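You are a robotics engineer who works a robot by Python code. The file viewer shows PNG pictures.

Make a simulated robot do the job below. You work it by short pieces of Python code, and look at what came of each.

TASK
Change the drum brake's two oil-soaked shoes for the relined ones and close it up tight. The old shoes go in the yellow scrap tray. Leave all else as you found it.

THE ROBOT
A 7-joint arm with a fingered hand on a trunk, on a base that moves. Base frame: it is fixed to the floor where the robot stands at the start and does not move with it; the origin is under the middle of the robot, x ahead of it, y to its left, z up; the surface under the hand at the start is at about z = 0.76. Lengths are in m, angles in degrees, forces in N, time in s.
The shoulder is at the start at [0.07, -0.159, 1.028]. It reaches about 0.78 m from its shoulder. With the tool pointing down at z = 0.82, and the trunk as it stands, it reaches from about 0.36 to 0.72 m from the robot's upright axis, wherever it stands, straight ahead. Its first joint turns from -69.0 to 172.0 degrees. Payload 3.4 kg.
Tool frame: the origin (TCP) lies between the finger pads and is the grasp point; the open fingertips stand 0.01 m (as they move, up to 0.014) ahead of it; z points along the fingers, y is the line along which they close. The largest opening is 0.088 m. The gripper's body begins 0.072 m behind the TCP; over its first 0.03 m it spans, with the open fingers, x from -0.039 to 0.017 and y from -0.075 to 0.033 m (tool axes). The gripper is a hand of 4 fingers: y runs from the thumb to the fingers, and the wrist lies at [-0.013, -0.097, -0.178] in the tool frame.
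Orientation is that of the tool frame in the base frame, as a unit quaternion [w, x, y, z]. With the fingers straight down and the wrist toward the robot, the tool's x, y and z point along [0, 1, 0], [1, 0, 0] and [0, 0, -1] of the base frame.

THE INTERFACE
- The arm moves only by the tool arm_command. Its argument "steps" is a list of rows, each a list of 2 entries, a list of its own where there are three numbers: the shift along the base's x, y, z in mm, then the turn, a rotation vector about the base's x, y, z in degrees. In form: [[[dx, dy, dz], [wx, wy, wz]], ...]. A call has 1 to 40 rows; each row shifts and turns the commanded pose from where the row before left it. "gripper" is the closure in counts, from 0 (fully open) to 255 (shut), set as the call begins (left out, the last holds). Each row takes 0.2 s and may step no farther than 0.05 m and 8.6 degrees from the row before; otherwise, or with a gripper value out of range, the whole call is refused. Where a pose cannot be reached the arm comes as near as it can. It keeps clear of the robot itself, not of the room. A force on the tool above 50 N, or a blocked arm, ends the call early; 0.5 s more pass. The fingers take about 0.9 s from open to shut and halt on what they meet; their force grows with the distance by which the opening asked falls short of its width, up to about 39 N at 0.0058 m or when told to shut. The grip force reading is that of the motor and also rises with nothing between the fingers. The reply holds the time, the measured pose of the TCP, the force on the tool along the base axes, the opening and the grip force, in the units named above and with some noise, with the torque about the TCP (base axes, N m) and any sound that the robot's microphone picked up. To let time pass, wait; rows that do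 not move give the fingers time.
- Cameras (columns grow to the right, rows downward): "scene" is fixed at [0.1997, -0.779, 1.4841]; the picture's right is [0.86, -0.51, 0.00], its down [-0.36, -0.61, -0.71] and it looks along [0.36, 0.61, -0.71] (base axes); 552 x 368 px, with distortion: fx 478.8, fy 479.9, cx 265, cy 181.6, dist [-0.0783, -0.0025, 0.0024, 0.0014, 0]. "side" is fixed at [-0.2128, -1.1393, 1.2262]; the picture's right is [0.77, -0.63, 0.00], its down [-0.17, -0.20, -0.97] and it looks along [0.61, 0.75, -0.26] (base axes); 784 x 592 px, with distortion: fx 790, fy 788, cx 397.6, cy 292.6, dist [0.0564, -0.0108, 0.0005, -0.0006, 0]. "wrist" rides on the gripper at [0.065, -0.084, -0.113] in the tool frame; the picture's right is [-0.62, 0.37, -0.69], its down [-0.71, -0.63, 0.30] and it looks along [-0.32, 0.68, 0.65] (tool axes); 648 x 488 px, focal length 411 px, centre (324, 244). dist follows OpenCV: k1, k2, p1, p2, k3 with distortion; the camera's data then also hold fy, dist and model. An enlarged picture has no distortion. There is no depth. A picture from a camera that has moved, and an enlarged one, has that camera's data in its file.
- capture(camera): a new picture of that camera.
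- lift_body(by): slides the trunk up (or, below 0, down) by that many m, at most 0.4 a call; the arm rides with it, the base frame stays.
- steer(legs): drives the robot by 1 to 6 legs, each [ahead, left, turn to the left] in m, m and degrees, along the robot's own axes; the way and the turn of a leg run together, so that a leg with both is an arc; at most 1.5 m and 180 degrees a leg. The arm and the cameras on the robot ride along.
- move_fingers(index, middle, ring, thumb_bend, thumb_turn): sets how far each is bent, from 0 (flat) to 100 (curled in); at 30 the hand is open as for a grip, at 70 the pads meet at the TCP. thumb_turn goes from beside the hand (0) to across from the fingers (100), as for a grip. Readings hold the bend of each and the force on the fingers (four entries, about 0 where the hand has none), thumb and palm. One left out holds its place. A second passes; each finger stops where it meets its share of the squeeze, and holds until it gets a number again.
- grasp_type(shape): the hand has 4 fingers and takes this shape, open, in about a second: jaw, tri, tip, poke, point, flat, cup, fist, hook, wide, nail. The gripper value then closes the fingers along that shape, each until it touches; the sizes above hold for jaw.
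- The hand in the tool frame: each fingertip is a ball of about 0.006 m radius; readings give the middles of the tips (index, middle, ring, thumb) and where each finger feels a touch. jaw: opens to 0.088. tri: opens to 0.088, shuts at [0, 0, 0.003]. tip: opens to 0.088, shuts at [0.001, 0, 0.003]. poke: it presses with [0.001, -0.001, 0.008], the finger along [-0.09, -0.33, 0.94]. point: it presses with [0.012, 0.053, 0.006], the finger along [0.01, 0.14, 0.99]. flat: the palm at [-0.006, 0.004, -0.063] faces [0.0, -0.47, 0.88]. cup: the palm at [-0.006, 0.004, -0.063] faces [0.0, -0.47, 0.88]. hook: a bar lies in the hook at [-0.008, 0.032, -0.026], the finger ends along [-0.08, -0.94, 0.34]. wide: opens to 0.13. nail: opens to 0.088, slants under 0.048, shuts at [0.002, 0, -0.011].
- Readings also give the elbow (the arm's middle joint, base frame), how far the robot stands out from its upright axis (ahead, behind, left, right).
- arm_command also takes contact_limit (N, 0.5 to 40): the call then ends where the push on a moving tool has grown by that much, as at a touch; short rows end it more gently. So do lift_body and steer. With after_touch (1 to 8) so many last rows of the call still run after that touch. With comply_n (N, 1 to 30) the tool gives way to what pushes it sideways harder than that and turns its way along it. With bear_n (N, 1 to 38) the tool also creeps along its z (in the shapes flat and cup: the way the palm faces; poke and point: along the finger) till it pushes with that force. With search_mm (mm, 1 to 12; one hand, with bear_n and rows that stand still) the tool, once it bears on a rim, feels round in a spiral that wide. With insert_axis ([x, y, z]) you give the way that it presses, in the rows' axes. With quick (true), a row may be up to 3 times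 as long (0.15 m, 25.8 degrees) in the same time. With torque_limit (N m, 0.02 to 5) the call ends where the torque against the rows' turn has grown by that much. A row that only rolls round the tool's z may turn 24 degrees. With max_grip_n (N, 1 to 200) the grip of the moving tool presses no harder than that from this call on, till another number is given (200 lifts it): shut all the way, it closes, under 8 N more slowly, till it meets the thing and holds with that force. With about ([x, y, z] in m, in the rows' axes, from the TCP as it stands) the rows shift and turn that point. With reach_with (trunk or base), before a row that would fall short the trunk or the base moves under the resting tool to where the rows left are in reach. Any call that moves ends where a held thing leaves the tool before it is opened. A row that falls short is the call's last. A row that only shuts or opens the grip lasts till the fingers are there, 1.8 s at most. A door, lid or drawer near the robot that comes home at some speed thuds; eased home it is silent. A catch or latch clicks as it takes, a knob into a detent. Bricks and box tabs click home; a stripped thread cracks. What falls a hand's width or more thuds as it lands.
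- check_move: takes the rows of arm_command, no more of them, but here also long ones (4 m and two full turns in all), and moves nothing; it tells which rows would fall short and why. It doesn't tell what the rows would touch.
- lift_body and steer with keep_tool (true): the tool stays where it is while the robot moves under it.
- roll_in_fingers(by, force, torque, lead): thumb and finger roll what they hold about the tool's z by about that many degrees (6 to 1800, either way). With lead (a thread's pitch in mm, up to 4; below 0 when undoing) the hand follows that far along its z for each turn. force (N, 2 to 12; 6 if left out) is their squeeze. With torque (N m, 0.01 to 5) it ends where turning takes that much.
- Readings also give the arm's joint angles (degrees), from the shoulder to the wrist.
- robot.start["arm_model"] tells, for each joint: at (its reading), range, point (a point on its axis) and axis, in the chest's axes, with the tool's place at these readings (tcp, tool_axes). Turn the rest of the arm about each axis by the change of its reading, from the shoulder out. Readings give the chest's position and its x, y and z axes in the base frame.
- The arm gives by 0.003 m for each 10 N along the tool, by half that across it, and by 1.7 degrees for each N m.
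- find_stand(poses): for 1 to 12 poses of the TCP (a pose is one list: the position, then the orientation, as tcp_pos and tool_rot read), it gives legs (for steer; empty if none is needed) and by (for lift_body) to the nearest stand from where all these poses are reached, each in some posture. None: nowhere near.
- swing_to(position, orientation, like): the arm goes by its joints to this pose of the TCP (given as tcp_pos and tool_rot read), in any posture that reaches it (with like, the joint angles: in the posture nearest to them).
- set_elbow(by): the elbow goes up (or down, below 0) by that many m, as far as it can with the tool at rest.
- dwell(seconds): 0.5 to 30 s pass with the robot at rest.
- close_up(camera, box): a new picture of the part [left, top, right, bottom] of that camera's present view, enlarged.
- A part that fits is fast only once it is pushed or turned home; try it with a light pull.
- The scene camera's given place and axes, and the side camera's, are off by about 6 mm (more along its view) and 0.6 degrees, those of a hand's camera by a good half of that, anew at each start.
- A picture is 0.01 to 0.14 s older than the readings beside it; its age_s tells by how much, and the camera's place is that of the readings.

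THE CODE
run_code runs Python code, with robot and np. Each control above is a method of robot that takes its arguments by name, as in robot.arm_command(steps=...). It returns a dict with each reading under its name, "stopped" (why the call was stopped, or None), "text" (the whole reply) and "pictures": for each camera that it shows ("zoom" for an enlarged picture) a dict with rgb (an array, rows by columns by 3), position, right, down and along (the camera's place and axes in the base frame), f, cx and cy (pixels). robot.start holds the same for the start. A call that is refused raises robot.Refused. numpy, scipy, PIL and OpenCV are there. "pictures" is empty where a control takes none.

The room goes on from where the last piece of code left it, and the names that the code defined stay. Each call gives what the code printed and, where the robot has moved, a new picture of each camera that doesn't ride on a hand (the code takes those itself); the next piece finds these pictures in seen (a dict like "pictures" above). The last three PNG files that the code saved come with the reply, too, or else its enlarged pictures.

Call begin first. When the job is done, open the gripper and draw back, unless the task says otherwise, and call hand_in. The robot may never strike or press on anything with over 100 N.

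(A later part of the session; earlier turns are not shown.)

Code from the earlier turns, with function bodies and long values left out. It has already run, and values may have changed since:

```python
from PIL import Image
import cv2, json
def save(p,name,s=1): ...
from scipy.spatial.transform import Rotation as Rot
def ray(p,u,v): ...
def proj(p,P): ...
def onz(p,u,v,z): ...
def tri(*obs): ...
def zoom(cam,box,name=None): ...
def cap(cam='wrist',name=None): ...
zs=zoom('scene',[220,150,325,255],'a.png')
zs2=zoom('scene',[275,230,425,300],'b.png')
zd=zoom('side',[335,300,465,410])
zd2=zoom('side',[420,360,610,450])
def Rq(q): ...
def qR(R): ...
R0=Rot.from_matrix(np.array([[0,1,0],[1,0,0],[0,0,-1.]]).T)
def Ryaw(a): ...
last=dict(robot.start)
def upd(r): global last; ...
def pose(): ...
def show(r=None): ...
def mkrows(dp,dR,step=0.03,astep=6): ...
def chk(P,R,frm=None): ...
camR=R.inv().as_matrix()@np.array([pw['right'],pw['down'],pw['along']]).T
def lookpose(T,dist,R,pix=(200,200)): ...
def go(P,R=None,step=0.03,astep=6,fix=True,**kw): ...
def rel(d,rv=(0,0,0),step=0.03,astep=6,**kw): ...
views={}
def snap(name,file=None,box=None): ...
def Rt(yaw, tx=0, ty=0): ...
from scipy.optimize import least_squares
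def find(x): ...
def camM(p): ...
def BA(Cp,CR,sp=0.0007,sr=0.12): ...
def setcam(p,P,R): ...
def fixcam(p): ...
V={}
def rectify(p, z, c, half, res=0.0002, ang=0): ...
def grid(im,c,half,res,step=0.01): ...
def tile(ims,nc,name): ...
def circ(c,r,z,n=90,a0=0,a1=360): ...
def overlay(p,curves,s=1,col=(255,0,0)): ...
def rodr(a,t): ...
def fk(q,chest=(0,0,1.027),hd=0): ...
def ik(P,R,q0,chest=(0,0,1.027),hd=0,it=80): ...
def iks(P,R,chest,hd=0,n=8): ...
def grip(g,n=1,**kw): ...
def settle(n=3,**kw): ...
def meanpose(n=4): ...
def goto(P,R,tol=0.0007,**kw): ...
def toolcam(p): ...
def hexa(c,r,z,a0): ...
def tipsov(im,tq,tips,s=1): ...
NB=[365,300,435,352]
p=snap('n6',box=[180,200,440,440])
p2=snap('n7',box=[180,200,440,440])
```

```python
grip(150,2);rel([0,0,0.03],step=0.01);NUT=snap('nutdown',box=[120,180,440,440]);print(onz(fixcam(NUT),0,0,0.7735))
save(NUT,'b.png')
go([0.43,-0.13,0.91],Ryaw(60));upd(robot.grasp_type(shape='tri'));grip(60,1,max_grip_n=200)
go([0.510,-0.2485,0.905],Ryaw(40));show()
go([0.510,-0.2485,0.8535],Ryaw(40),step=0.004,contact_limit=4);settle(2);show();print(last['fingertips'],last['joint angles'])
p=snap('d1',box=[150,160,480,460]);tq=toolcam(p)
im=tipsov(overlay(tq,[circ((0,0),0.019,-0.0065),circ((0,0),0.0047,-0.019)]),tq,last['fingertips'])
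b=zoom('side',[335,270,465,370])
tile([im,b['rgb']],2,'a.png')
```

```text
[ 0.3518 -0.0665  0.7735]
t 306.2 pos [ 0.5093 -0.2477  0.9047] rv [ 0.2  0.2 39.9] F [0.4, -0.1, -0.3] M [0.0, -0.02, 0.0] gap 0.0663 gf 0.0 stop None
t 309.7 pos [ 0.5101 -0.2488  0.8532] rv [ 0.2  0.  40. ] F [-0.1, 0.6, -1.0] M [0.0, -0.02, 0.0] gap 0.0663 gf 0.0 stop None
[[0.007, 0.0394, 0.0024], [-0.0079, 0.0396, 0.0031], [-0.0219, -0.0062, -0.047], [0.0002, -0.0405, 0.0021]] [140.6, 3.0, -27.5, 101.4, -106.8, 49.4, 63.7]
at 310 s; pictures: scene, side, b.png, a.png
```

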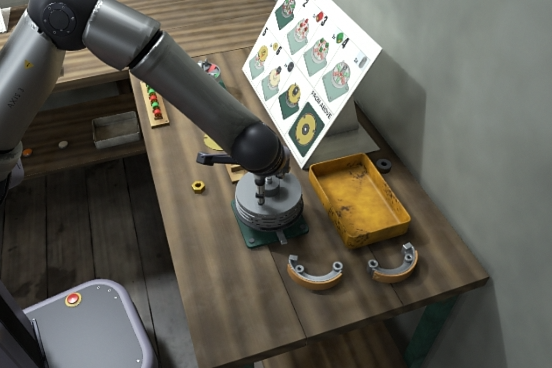

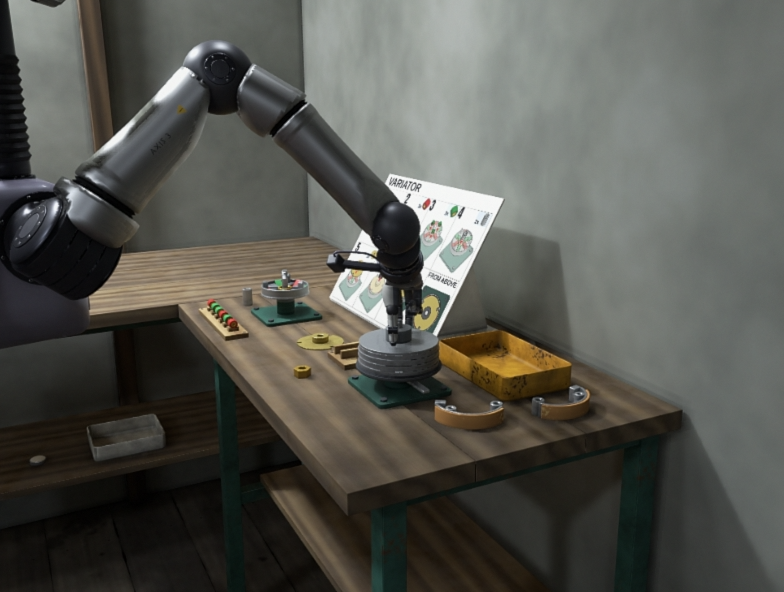

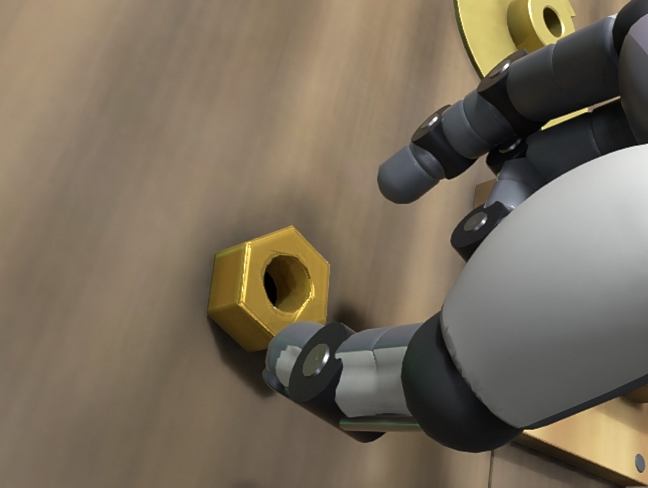

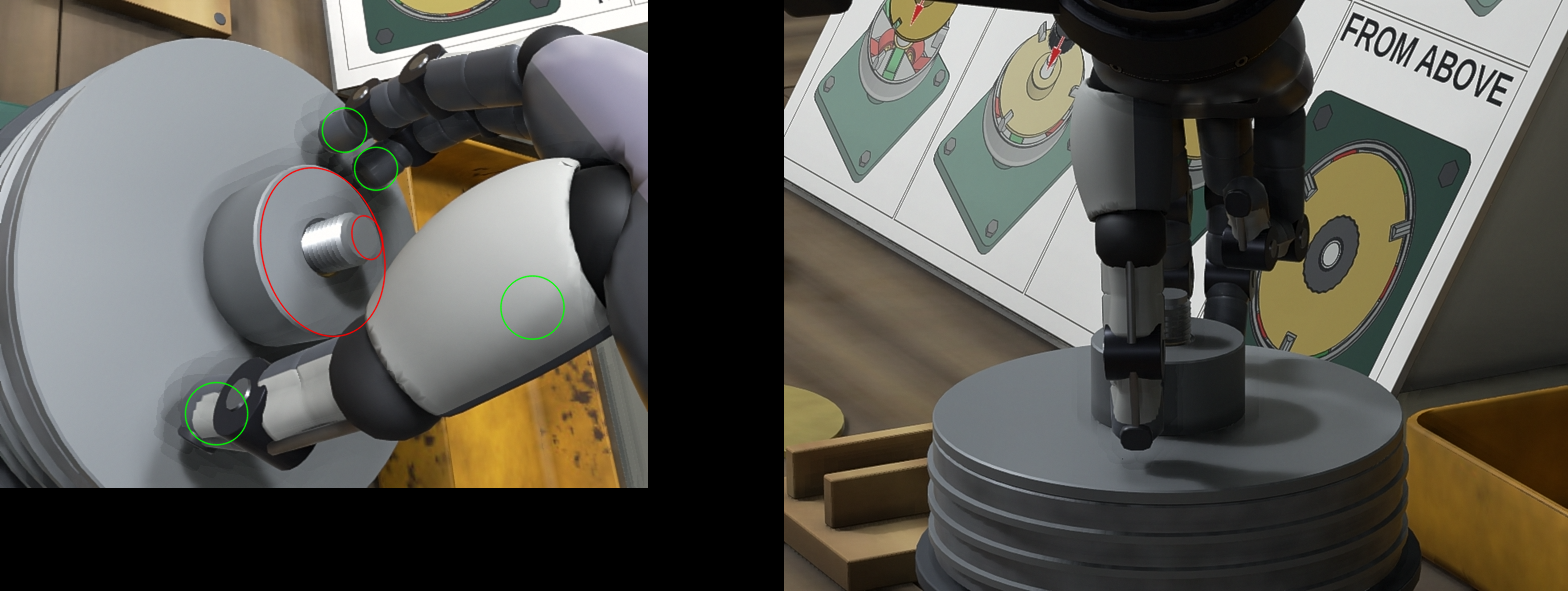

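```python
def st(n=4):
    r=settle(n);R=Rq(r['tool_rot'])
    print('pos',r['tcp_pos'],'rv',np.round((R*R0.inv()).as_rotvec(degrees=True),1),'mF',r.get('mean force'),'M',r['moment'],'gap',r['finger_gap'],'gf',r['grasp_force'],'ff',r['finger forces']);return r
P,R=pose();rel(R.apply([0.001,0,0]));st()
grip(255,2,max_grip_n=25);r=st();print(r['fingertips'],r.get('touch'))
DRUM0=pose();snap('d2',box=[150,160,480,460])
for i in range(3):
    rel([0,0,0.002],step=0.001);st()
b=zoom('side',[335,290,465,390],'a.png')
```

```text
pos [0.5095, -0.2486, 0.8542] rv [ 0.2  0.  40. ] mF [-0.05, -0.14, 0.06] M [0.01, 0.01, -0.03] gap 0.0663 gf 0.1 ff [0.0, 0.0, 0.1, 0.0, 0.1, 0.0]
pos [0.5094, -0.2487, 0.8543] rv [ 0.2 -0.1 40. ] mF [-0.16, -0.03, 0.13] M [0.03, -0.01, 0.0] gap 0.0278 gf 25.1 ff [12.2, 11.2, 0.0, 0.0, 24.1, 0.0]
[[0.0078, 0.021, 0.0028], [-0.0083, 0.0222, 0.0029], [-0.0213, -0.0041, -0.0558], [0.0002, -0.0224, 0.0018]] [[0.0072, 0.0185, 0.0032], [-0.0072, 0.0191, 0.0031], None, [-0.0005, -0.019, 0.0014]]
pos [0.5099, -0.2467, 0.8549] rv [ 0.2  0.1 40. ] mF [-0.22, 0.01, -3.44] M [0.02, 0.01, 0.0] gap 0.0266 gf 25.1 ff [11.9, 11.0, 0.0, 0.0, 23.5, 0.0]
pos [0.5095, -0.2483, 0.8572] rv [ 0.2  0.1 40. ] mF [-0.41, 0.79, -3.84] M [0.02, 0.01, -0.02] gap 0.0266 gf 24.9 ff [12.1, 10.9, 0.0, 0.1, 23.4, 0.1]
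pos [0.5101, -0.2479, 0.858] rv [ 0.2  0.1 40. ] mF [-1.13, 1.22, -4.01] M [0.0, -0.04, 0.03] gap 0.0264 gf 25.3 ff [13.0, 14.0, 0.0, 0.1, 25.1, 0.0]
at 319 s; pictures: scene, side, a.png
```

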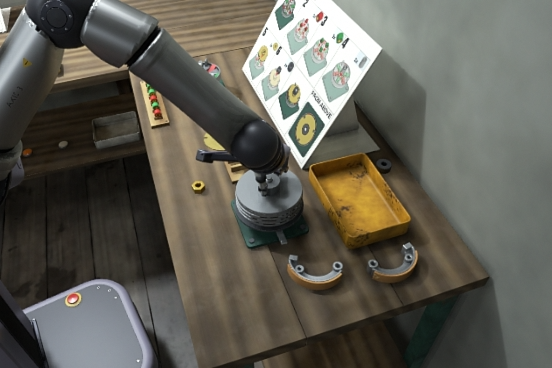

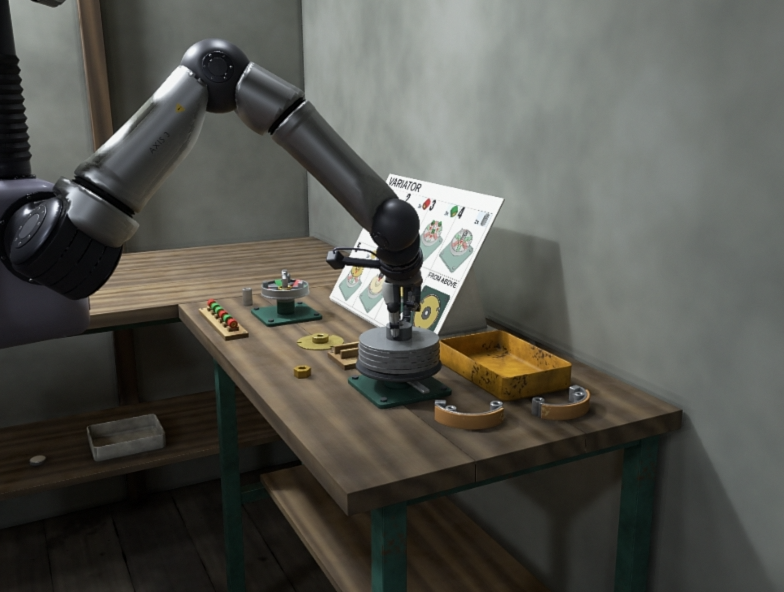

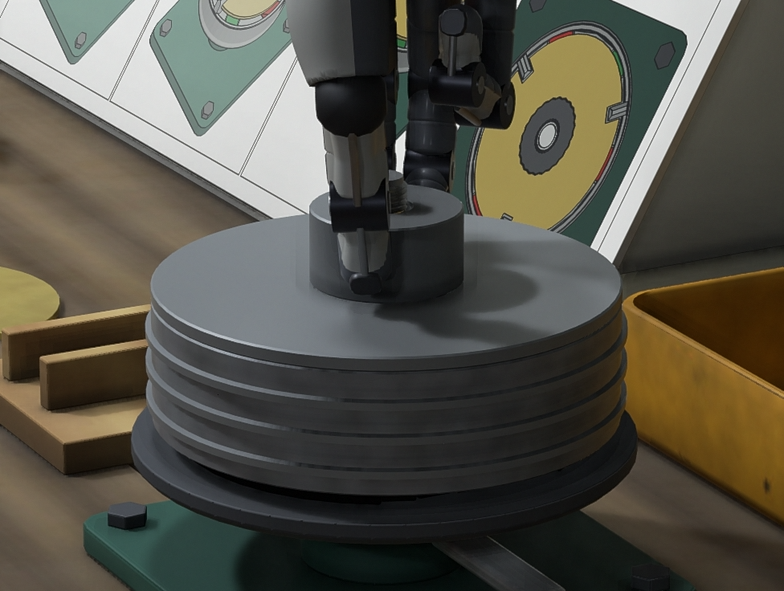

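```python
for i in range(4):
    r=rel([0,0,0.012],step=0.002,contact_limit=8);st(3)
    if r['stopped']: break
b=zoom('side',[335,280,465,390],'a.png')
```

```text
pos [0.5098, -0.2486, 0.8702] rv [ 0.2  0.1 40. ] mF [0.26, 1.79, -3.26] M [-0.02, 0.03, 0.01] gap 0.0264 gf 24.4 ff [13.5, 13.4, 0.0, 0.0, 24.1, 0.1]
pos [0.5097, -0.2474, 0.8817] rv [ 0.2  0.1 40. ] mF [-0.02, 0.38, -3.99] M [-0.02, 0.01, 0.01] gap 0.0264 gf 24.9 ff [12.7, 13.0, 0.0, 0.1, 24.4, 0.0]
pos [0.5082, -0.2485, 0.8958] rv [ 0.2  0.1 40. ] mF [0.07, 0.03, -3.44] M [-0.03, 0.0, 0.01] gap 0.0264 gf 25.1 ff [11.6, 12.5, 0.1, 0.0, 23.9, 0.0]
pos [0.5093, -0.2474, 0.9086] rv [ 0.2  0.1 40. ] mF [-0.09, -0.01, -3.52] M [-0.05, 0.01, 0.0] gap 0.0265 gf 25.3 ff [12.7, 12.1, 0.1, 0.0, 23.2, 0.1]
at 329 s; pictures: scene, side, a.png
```

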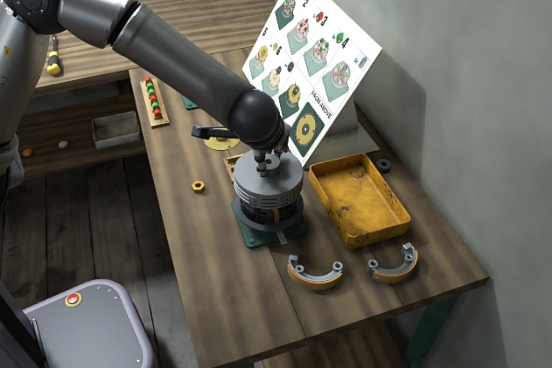

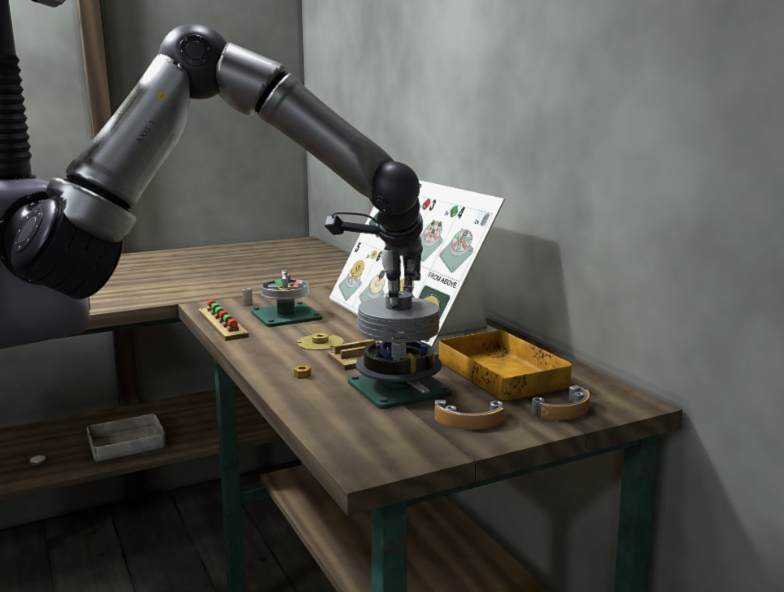

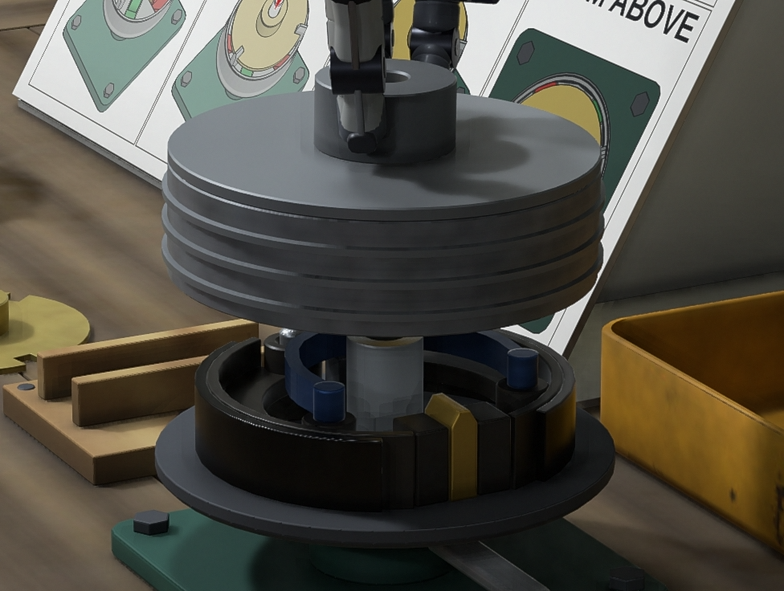

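```python
rel([0,0,0.04],step=0.005);st(3)
print(chk([0.375,-0.375,0.945],Ryaw(40)).split('\n')[0]);print(chk([0.375,-0.375,0.81],Ryaw(40)).split('\n')[0])
go([0.375,-0.375,0.945],Ryaw(40),step=0.012);go([0.375,-0.375,0.825],Ryaw(40),step=0.012);st(3)
r=rel([0,0,-0.024],step=0.0015,contact_limit=4);st()
b=zoom('side',[300,300,470,440],'a.png')
```

```text
pos [0.5106, -0.2485, 0.9467] rv [ 0.2  0.1 40. ] mF [0.15, 0.16, -3.55] M [-0.03, -0.02, -0.01] gap 0.026 gf 24.8 ff [12.9, 11.8, 0.0, 0.0, 23.9, 0.0]
every row is in reach
every row is in reach
pos [0.3764, -0.3744, 0.824] rv [-0.1  0.1 39.9] mF [0.09, -0.04, -3.85] M [-0.01, 0.03, -0.02] gap 0.0267 gf 24.7 ff [12.5, 11.6, 0.0, 0.0, 22.9, 0.0]
STOP stopped in row 12: the force on the tool changed by as much as was asked; the commanded pose now lies on the row's line, as far along as the tool got
pos [0.3768, -0.3752, 0.8113] rv [-0.1  0.1 39.9] mF [-0.35, -0.18, -2.48] M [0.03, -0.05, 0.01] gap 0.0268 gf 24.7 ff [11.9, 12.6, 0.1, 0.0, 23.7, 0.0]
at 342 s; pictures: scene, side, a.png
```

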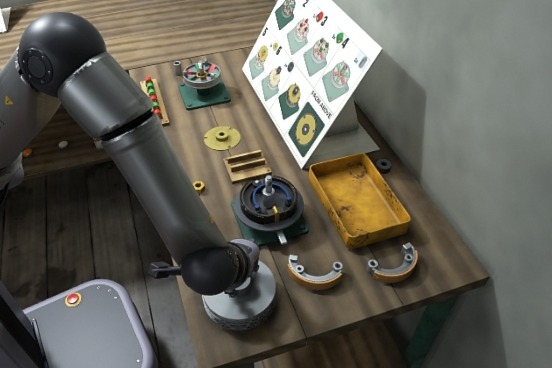

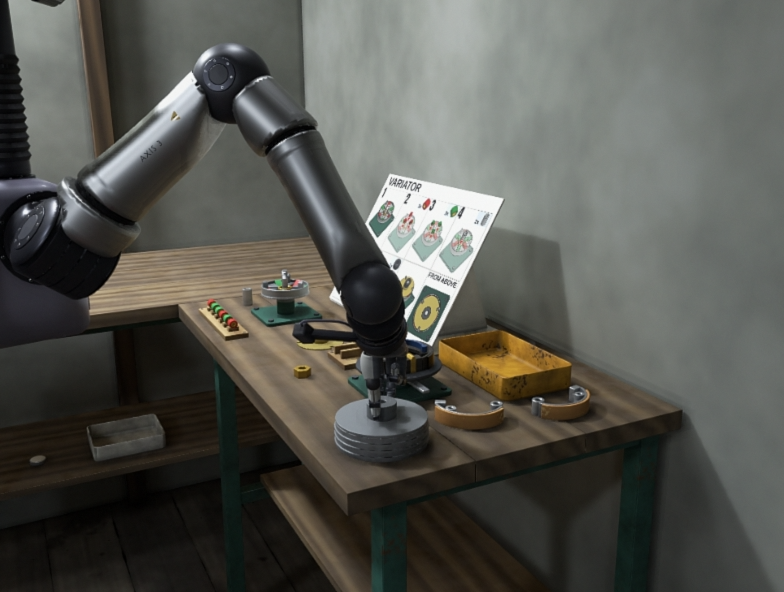

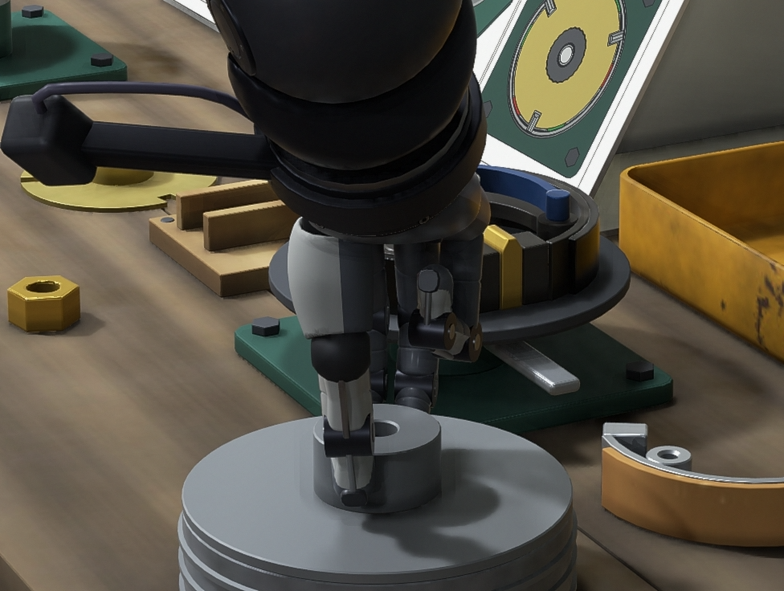

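```python
for i in range(5):
    rel([0,0,-0.0008]);r=st(3)
    if r['mean force'][2]>-0.7: break
DRUM1=pose()
grip(60,2);rel([0,0,0.04],step=0.01);go([0.42,-0.33,0.96],Ryaw(35))
plan2=[('o1',30,20,10,0.25,(200,230)),('o2',45,25,15,0.25,(200,230)),('o3',15,5,0,0.25,(200,230)),('o4',60,10,0,0.25,(200,230))]
for n,y,tx,ty,d,pix in plan2:
    R=Rt(y,tx,ty);P=lookpose([0.51,-0.249,0.825],d,R,pix)
    print(n,P,R.apply(camR[:,2]),chk(P,R)[:150].split('\n')[0])
zoom('scene',[225,165,315,235],'a.png');zoom('side',[345,320,455,400],'b.png');
```

```text
pos [0.3766, -0.3754, 0.8111] rv [-0.1  0.1 39.9] mF [0.79, 0.91, -1.39] M [0.03, -0.05, 0.0] gap 0.0268 gf 24.9 ff [12.3, 12.9, 0.0, 0.0, 23.1, 0.0]
pos [0.3767, -0.3754, 0.811] rv [-0.2  0.  39.9] mF [-1.27, 0.13, 1.59] M [0.04, -0.03, -0.01] gap 0.0268 gf 24.9 ff [12.1, 12.2, 0.0, 0.0, 24.2, 0.0]
o1 [ 0.5169 -0.3083  0.9236] [ 0.4483  0.0422 -0.8929] every row is in reach
o2 [ 0.5435 -0.3046  0.9203] [ 0.3104  0.153  -0.9382] every row is in reach
o3 [ 0.4723 -0.2984  0.9221] [ 0.686  -0.1521 -0.7115] every row is in reach
o4 [ 0.5226 -0.3031  0.926 ] [ 0.5604  0.3218 -0.7631] every row is in reach
at 350 s; pictures: scene, side, a.png, b.png
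```

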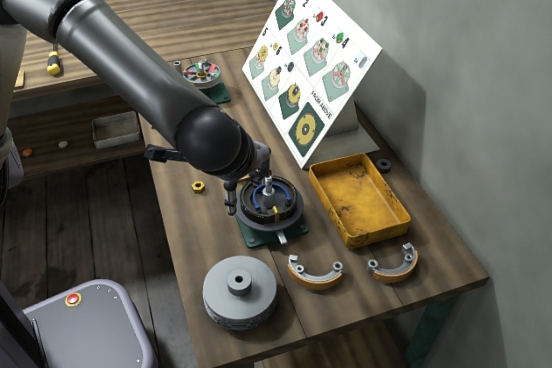

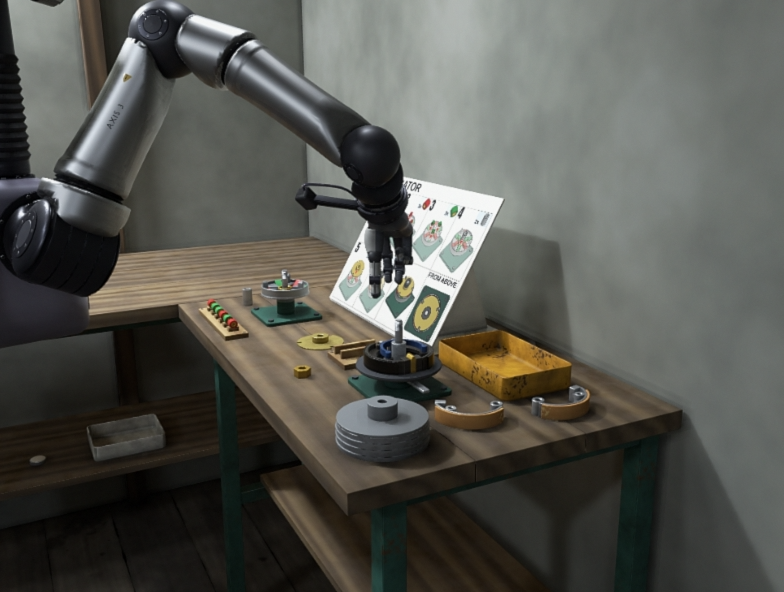

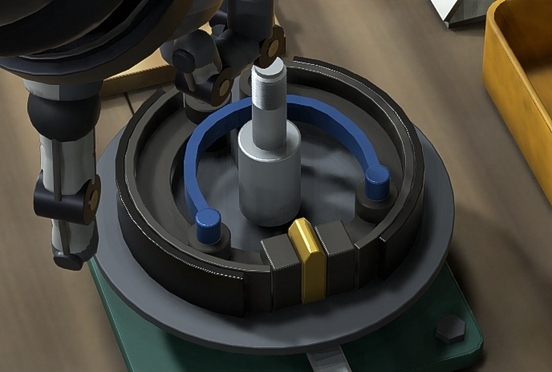

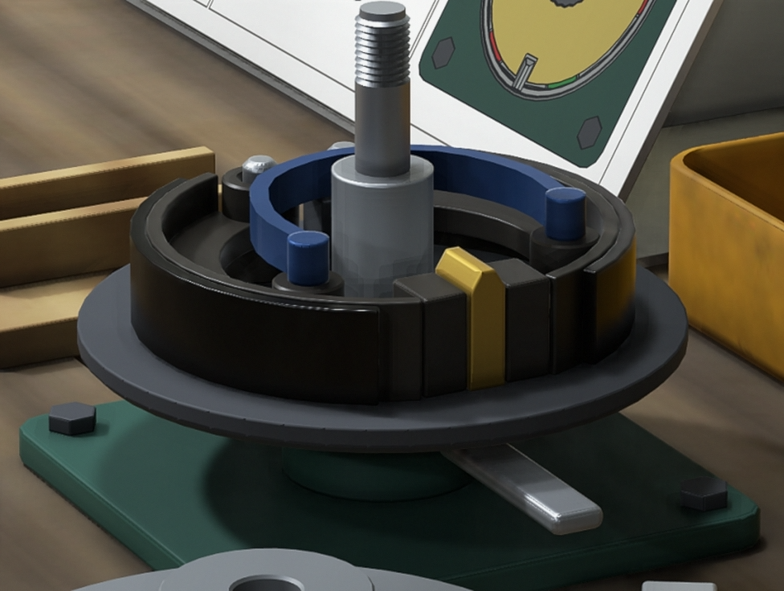

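```python
for n,y,tx,ty,d,pix in plan2:
    R=Rt(y,tx,ty);P=lookpose([0.51,-0.249,0.825],d,R,pix)
    go(P,R);settle(3);show()
    snap(n);snap(n+'z',box=[40,100,360,360]);V[n]=fixcam(views[n]);V[n+'z']=fixcam(views[n+'z'])
tile([views[n+'z']['rgb'] for n,*_ in plan2],2,'a.png')
c=(0.51,-0.249)
tile([grid(rectify(V[n+'z'],0.824,c,0.062,0.0002),c,0.062,0.0002) for n,*_ in plan2],2,'b.png')
```

```text
t 351.5 pos [ 0.518  -0.3092  0.924 ] rv [ 4.9 21.9 29.7] F [0.9, 0.1, 0.2] M [0.01, 0.01, -0.02] gap 0.0694 gf 0.0 stop None
t 353.3 pos [ 0.5422 -0.3056  0.9207] rv [ 4.5 29.6 43.8] F [-0.2, -0.1, 0.7] M [0.0, 0.01, 0.0] gap 0.0694 gf 0.1 stop None
t 355.9 pos [ 0.4716 -0.2971  0.9239] rv [-0.8  5.  14.9] F [-0.4, 0.6, 0.7] M [0.01, -0.01, 0.0] gap 0.0694 gf 0.0 stop None
t 358.6 pos [ 0.5217 -0.3046  0.9242] rv [-5.1  9.2 59.7] F [-0.3, 0.0, -0.2] M [0.03, -0.01, 0.02] gap 0.0694 gf 0.0 stop None
at 359 s; pictures: scene, side, a.png, b.png
```

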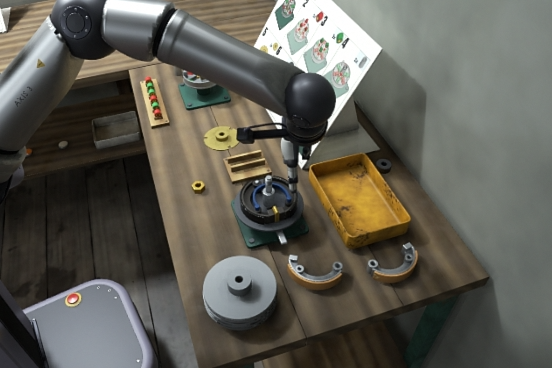

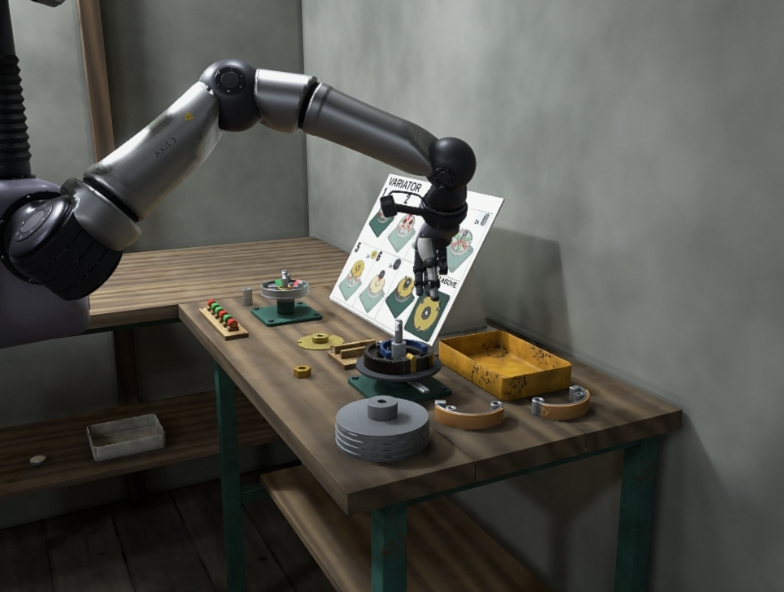

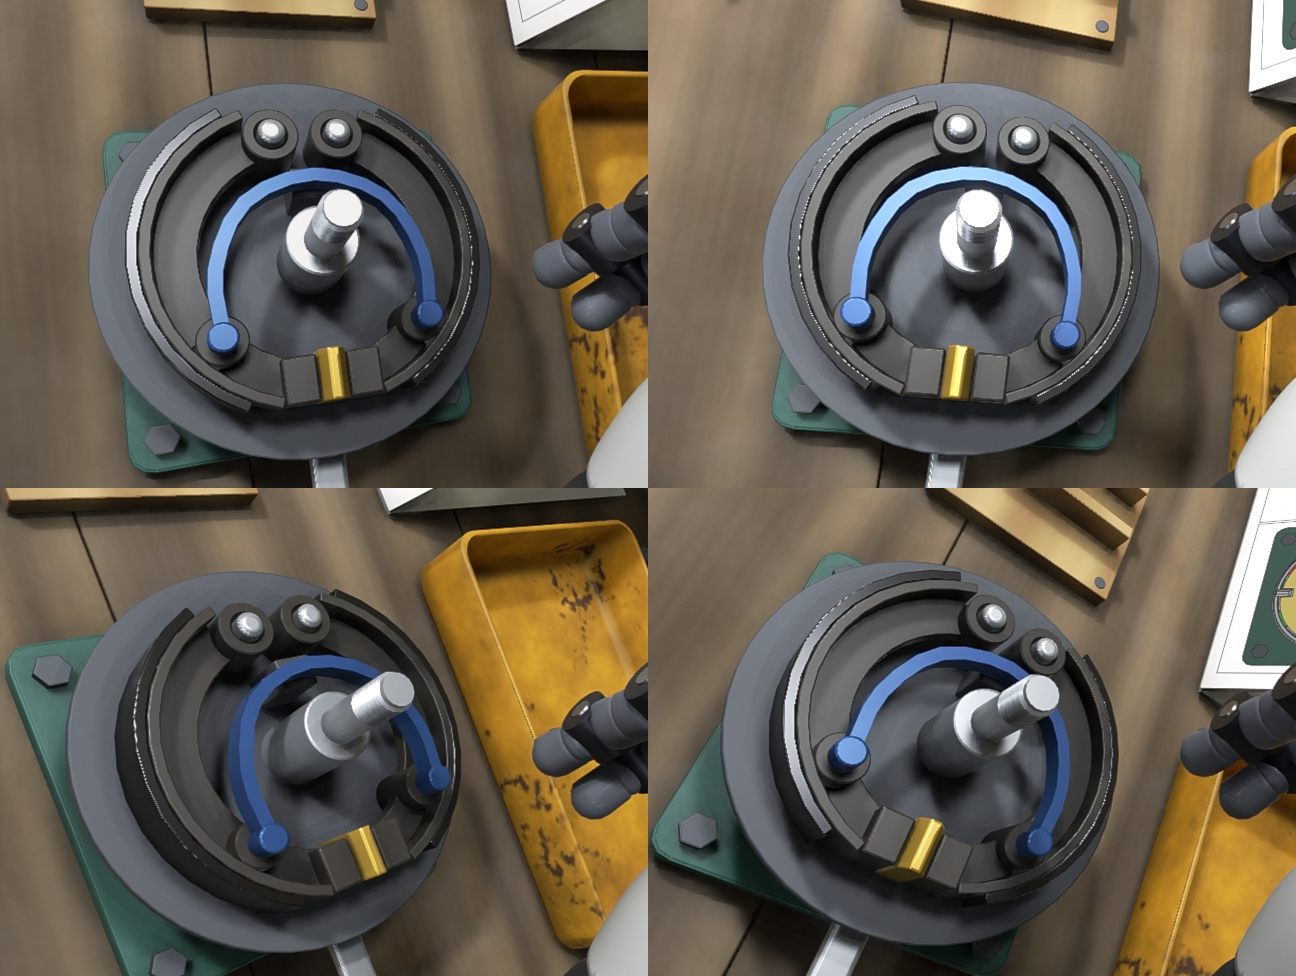

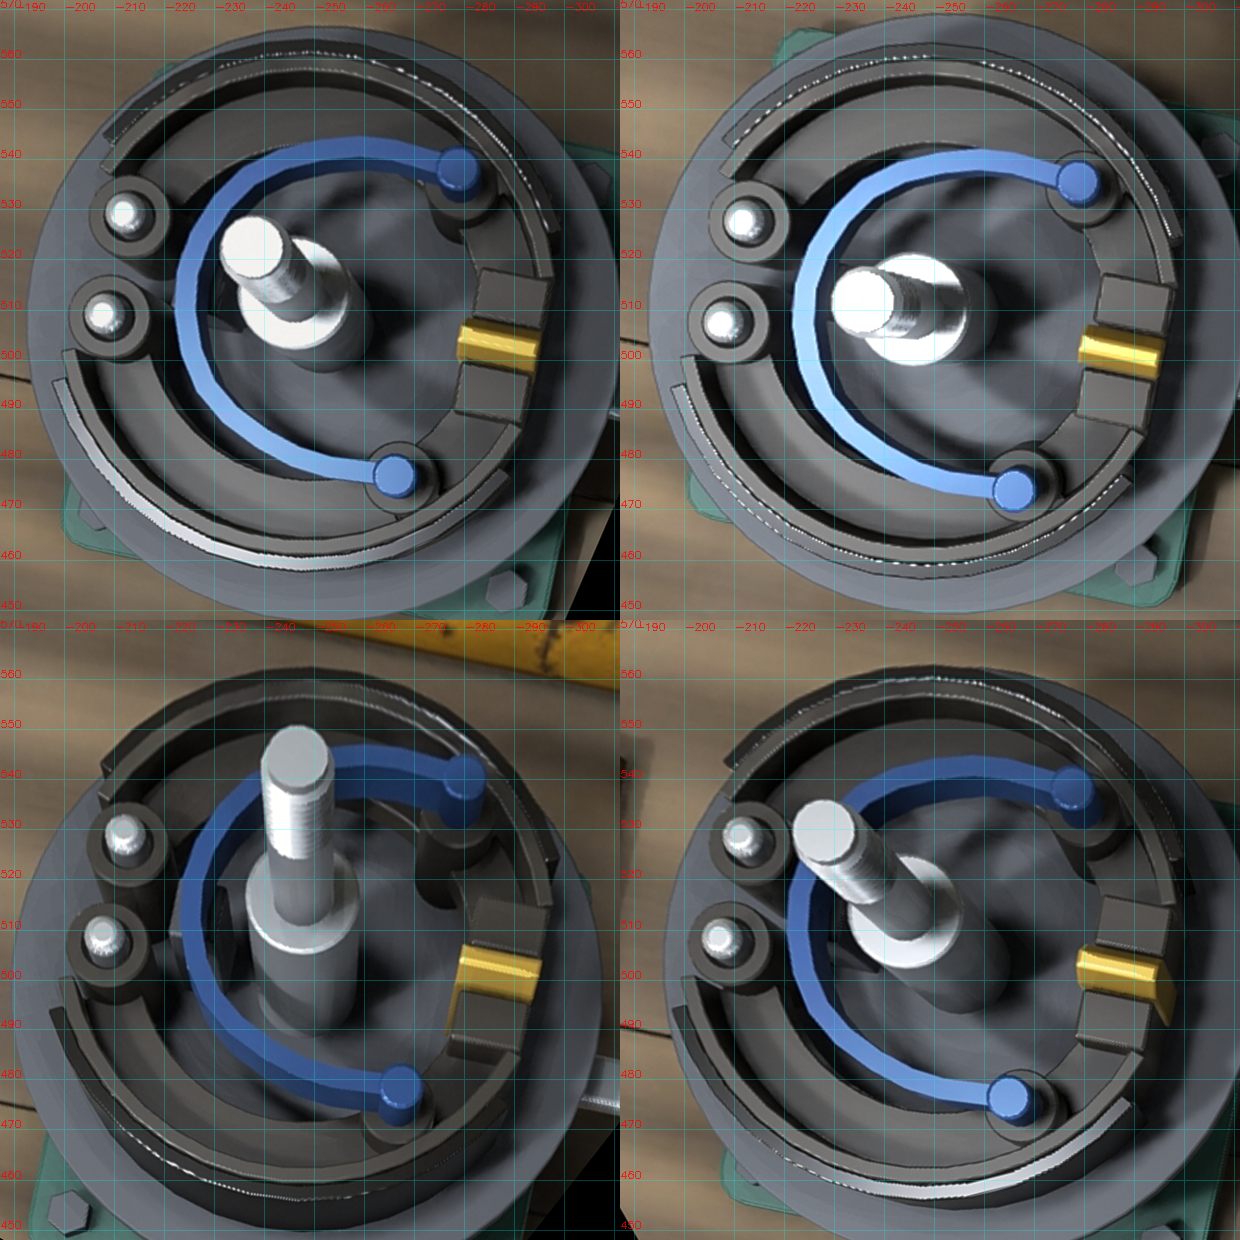

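```python
W4=[V[n+'z'] for n in ('o1','o2','o3','o4')]
F={'stud':[(342,210),(332,211),(394,203),(392,205)],'spA':[(223,336),(206,311),(272,349),(202,262)],'spB':[(430,312),(418,334),(440,288),(391,353)],
'anN':[(269,130),(310,124),(251,137),(345,127)],'anF':[(338,129),(377,137),(310,126),(399,161)],'boltNR':[(162,440),(156,399),None,(49,343)]}
for k,v in F.items(): print(k,*tri(*[(w,*u) for w,u in zip(W4,v) if u]))
go([0.43,-0.13,0.98],Ryaw(40))
SZ=zoom('side',[345,320,455,400]);CZ=zoom('scene',[225,165,315,235])
save(SZ,'a.png',1.6);save(CZ,'b.png',2.2)
```

```text
stud [ 0.5106 -0.2479  0.8683] [0.0009 0.0005 0.0003 0.0005]
spA [ 0.4751 -0.2666  0.8314] [0.0013 0.0009 0.0003 0.0004]
spB [ 0.535 -0.279  0.832] [0.0008 0.0005 0.0003 0.0005]
anN [ 0.5074 -0.2086  0.8268] [0.0008 0.0005 0.0002 0.0005]
anF [ 0.5285 -0.2123  0.8253] [0.0008 0.0005 0.0002 0.0004]
boltNR [ 0.4504 -0.2878  0.7715] [0.0011 0.0005 0.0006]
at 361 s; pictures: scene, side, a.png, b.png
```

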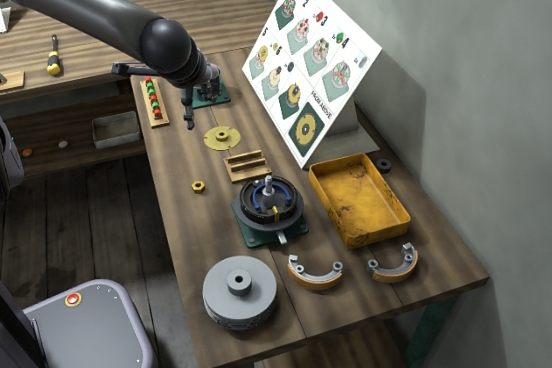

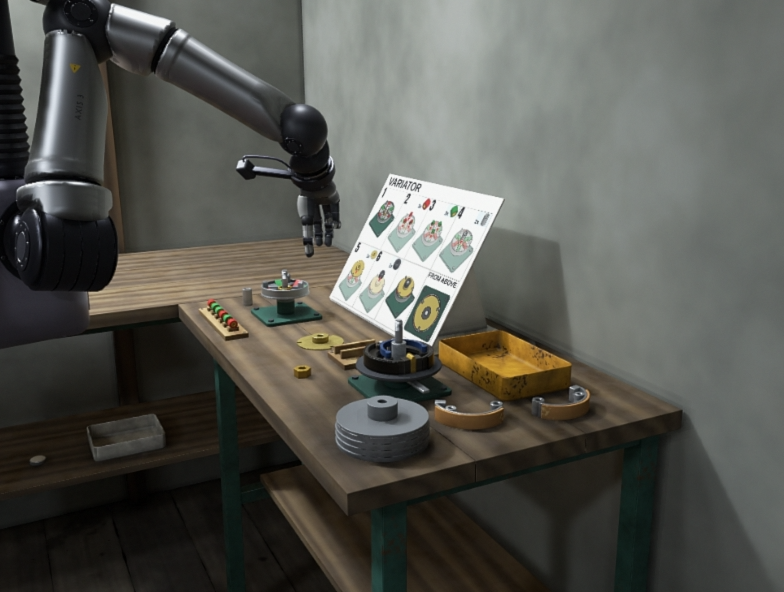

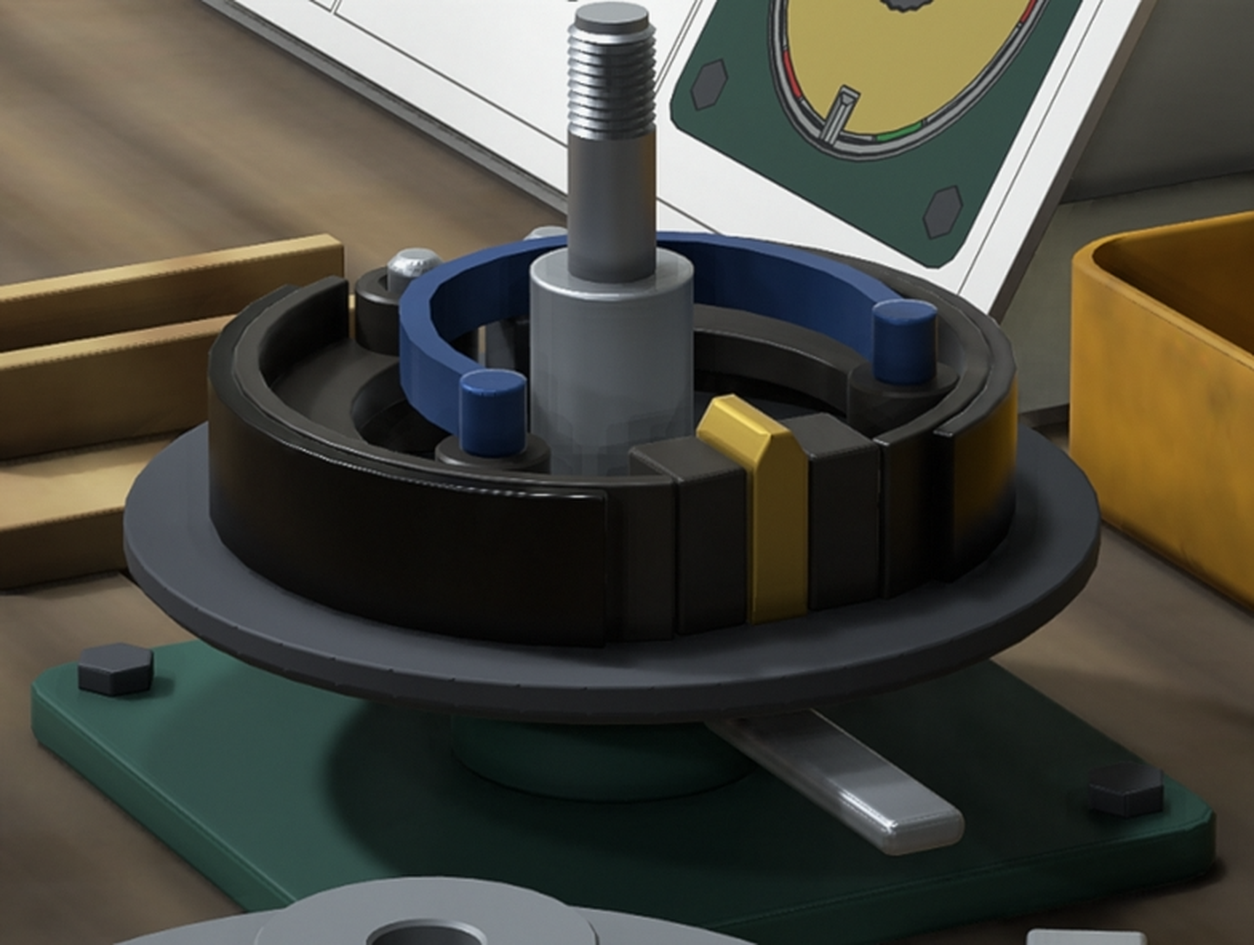

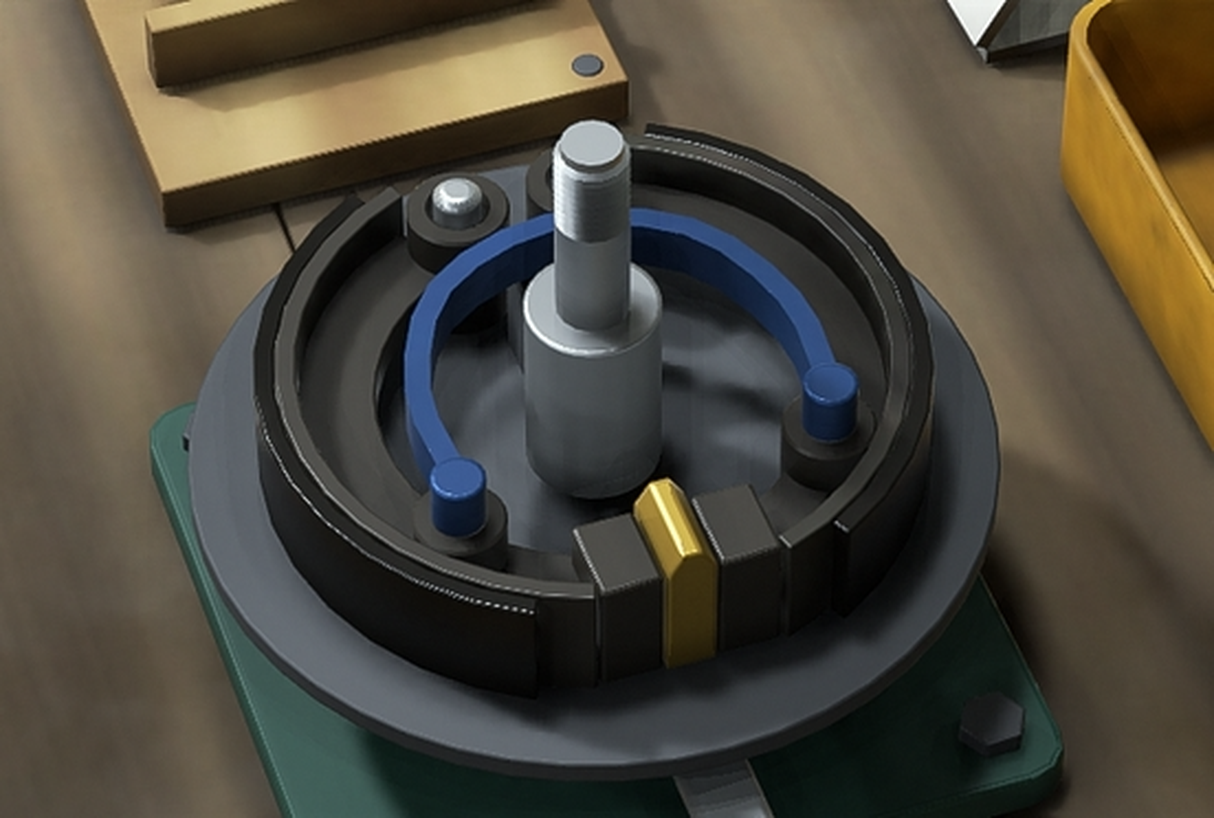

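```python
def cc(p):
    q=dict(p);q['cx']=p['cx']-.5;q['cy']=p['cy']-.5;return q
def s(u,k): return ((u[0]+.5)/k-.5,(u[1]+.5)/k-.5)
O=[]  # (point, group, picture, uv)
for k,v in F.items():
    for i,(w,u) in enumerate(zip(W4,v)):
        if u: O.append((k,'o%d'%i,w,u))
for k,u in {'stud':(612,12),'spA':(493,380),'spB':(904,310),'anN':(416,256),'boltNL':(116,655),'boltFR':(1126,777)}.items(): O.append((k,'side',cc(SZ),s(u,1.6)))
for k,u in {'stud':(592,143),'spA':(457,479),'spB':(830,383),'anN':(456,189),'boltFR':(992,717),'screw':(586,64)}.items(): O.append((k,'scene',cc(CZ),s(u,2.2)))
O+=[('boltNR','scene',cc(zs),(202,319)),('boltNR','side',cc(zd),(305,531)),('boltNL','o2',W4[2],(52,181)),('screw','o0',W4[0],(361,5)),('screw','o1',W4[1],(454,26)),('screw','o3',W4[3],(452,94))]
for k,a,b in [('eye1',(228,185),(316,288)),('sp1',(89,196),(127,306)),('eye2',(357,178),(488,272)),('sp2',(491,156),(657,248))]:
    O+=[(k,'scene',cc(zs2),a),(k,'side',cc(zd2),b)]
# first survey (already adjusted) as the reference
def unrect(n,z,c,half,res,u,v):
    N=int(2*half/res);return tuple(proj(V[n],[c[0]-(v-N/2+.5)*res,c[1]-(u-N/2+.5)*res,z])[0])
for n,e,b in [('v1b',(371,146),(228,450)),('v2b',(372,151),(229,454)),('v4b',(373,152),(230,456)),('v7b',(377,139),(233,444))]:
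    O+=[('eye1','ref',V[n],unrect(n,0.78,(0.525,-0.40),0.055,0.0002,*e)),('sp1','ref',V[n],unrect(n,0.78,(0.525,-0.40),0.055,0.0002,*b))]
for n,e in [('v1a',(214,252)),('v2a',(211,248)),('v3a',(210,247)),('v4a',(213,247)),('v5a',(215,255)),('v7a',(210,261))]:
    O.append(('stud','ref',V[n],unrect(n,0.874,(0.517,-0.249),0.03,0.00015,*e)))
O+=[('boltNR','ref',V['v1a'],(163,457)),('boltNR','ref',V['v2a'],(131,380)),('boltNR','ref',V['v7a'],(322,364)),('boltNL','ref',V['v7a'],(244,98)),('screw','ref',V['v2a'],(416,126))]
pts=sorted(set(o[0] for o in O));grs=sorted(set(o[1] for o in O))
def adj(p,d):
    R=Rot.from_matrix(camM(p));return setcam(p,p['position']+d[:3]*1e-3,Rot.from_rotvec(d[3:],degrees=True)*R)
sig={g:(np.r_[[6]*3,[0.6]*3] if g in('side','scene') else np.r_[[0.2]*3,[0.02]*3] if g=='ref' else np.r_[[0.9]*3,[0.1]*3]) for g in grs}
XP=np.array([tri(*[(o[2],*o[3]) for o in O if o[0]==k])[0] for k in pts])
def f(x):
    X=XP+x[:XP.size].reshape(-1,3)*1e-3;D=x[XP.size:].reshape(-1,6)
    r=[(proj(adj(o[2],D[grs.index(o[1])]),X[pts.index(o[0])])[0]-o[3])/1.0 for o in O]
    return np.concatenate(r+[D[i]/sig[g] for i,g in enumerate(grs)])
sol=least_squares(f,np.zeros(XP.size+6*len(grs)),loss='soft_l1')
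XB=XP+sol.x[:XP.size].reshape(-1,3)*1e-3;DD=dict(zip(grs,sol.x[XP.size:].reshape(-1,6)))
for k,x in zip(pts,XB): print(k,x)
for g in grs: print(g,DD[g])
r=f(sol.x)[:2*len(O)].reshape(-1,2);print(np.abs(r).mean(),[(o[0],o[1],e.round(1)) for o,e in zip(O,r) if np.abs(e).max()>1.8])
PT=dict(zip(pts,XB))
```

```text
anF [ 0.5282 -0.2141  0.8275]
anN [ 0.5075 -0.2104  0.8286]
boltFR [ 0.5497 -0.3092  0.7726]
boltNL [ 0.4708 -0.1901  0.7731]
boltNR [ 0.4506 -0.2888  0.7723]
eye1 [ 0.5491 -0.4192  0.7824]
eye2 [ 0.6045 -0.4473  0.7827]
screw [ 0.5695 -0.1465  0.7738]
sp1 [ 0.4886 -0.3907  0.7826]
sp2 [ 0.6684 -0.4694  0.7821]
spA [ 0.4752 -0.2681  0.8335]
spB [ 0.5349 -0.2804  0.8335]
stud [ 0.51   -0.25    0.8723]
o0 [-0.7763 -1.2184  0.7445 -0.0058  0.0116 -0.0476]
o1 [ 0.3251 -0.3961 -0.8408 -0.0787 -0.0246 -0.0046]
o2 [ 0.5927 -1.5193  0.8668 -0.0528 -0.0001 -0.0009]
o3 [ 0.8814 -0.7601  0.4087 -0.0349  0.0048 -0.0404]
ref [-0.0498  0.1332 -0.0395  0.0052  0.0007  0.0041]
scene [ 3.4574  6.7565 -8.5635 -0.0384  0.4842  0.4311]
side [ 3.481   5.9608 -3.0582 -0.0013 -0.034   0.1856]
0.3809302332550766 [('stud', 'o1', array([-1.9, -0.5])), ('stud', 'o2', array([ 4.5, -0.6]))]
at 361 s; pictures: none, as the robot has not moved
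```

```python
SH=np.array([0,0.001,0])
def fixfix(p,g):
    q=adj(cc(p),DD[g]);q['position']=q['position']+SH;return q
for i,n in enumerate(('o1','o2','o3','o4')):
    for sfx in ('','z'):
        q=adj(fixcam(views[n+sfx]),DD['o%d'%i]);q['position']=q['position']+SH;V[n+sfx]=q
BC=np.array([0.510,-0.249]);BA_=-11.6
def r2(a): a=np.radians(a);return np.array([[np.cos(a),-np.sin(a)],[np.sin(a),np.cos(a)]])
def B(u,v,z): return np.r_[BC+r2(BA_)@np.array([u,v])*1e-3,z]
def toB(X): return np.r_[r2(-BA_)@(np.array(X[:2])-BC)*1e3,X[2]*1e3]
def rectB(p,z,half=62,res=0.15,c=(0,0)):
    n=int(2*half/res);g=(np.arange(n)-n/2+0.5)*res
    U,W=np.meshgrid(g+c[0],-g+c[1]);xy=BC+(np.stack([U.ravel(),W.ravel()],1)*1e-3)@r2(BA_).T
    uv=proj(p,np.c_[xy,np.full(n*n,z)]).reshape(n,n,2).astype(np.float32)
    im=cv2.remap(p['rgb'].astype(np.uint8),uv[...,0],uv[...,1],cv2.INTER_CUBIC)
    im=(255*(im/255.)**0.7).astype(np.uint8);ov=im.copy()
    for k in range(-200,201,10):
        a=int(round((k-c[0])/res+n/2-.5));b=int(round(-(k-c[1])/res+n/2-.5))
        cv2.line(ov,(a,0),(a,n),(0,255,255),1);cv2.line(ov,(0,b),(n,b),(0,255,255),1)
        cv2.putText(im,str(k),(a+1,10),0,0.35,(255,0,0),1);cv2.putText(im,str(k),(0,b-2),0,0.35,(255,0,0),1)
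    return cv2.addWeighted(im,0.8,ov,0.2,0)
Image.fromarray(rectB(V['o2z'],0.8235,res=0.12)).save('a.png')
Image.fromarray(rectB(V['o2z'],0.8335,res=0.12)).save('b.png')
def cB(u,v,r,z,a0=0,a1=360): return circ(B(u,v,z),r*1e-3,z,60,a0+BA_,a1+BA_)
cs=[cB(0,0,54,0.8235),cB(0,0,54,0.8015),cB(0,0,47.5,0.8235),cB(0,0,35,0.8145),cB(0,0,65,0.8015),cB(0,0,11,0.8365),cB(-10.5,38.5,8.5,0.8235),cB(30.5,-24.75,7.5,0.8235),cB(-30.5,-24.75,7.5,0.8235)]
Image.fromarray(overlay(fixfix(SZ,'side'),cs,1.6)).save('c.png')
```

```text
at 361 s; pictures: a.png, b.png, c.png
```

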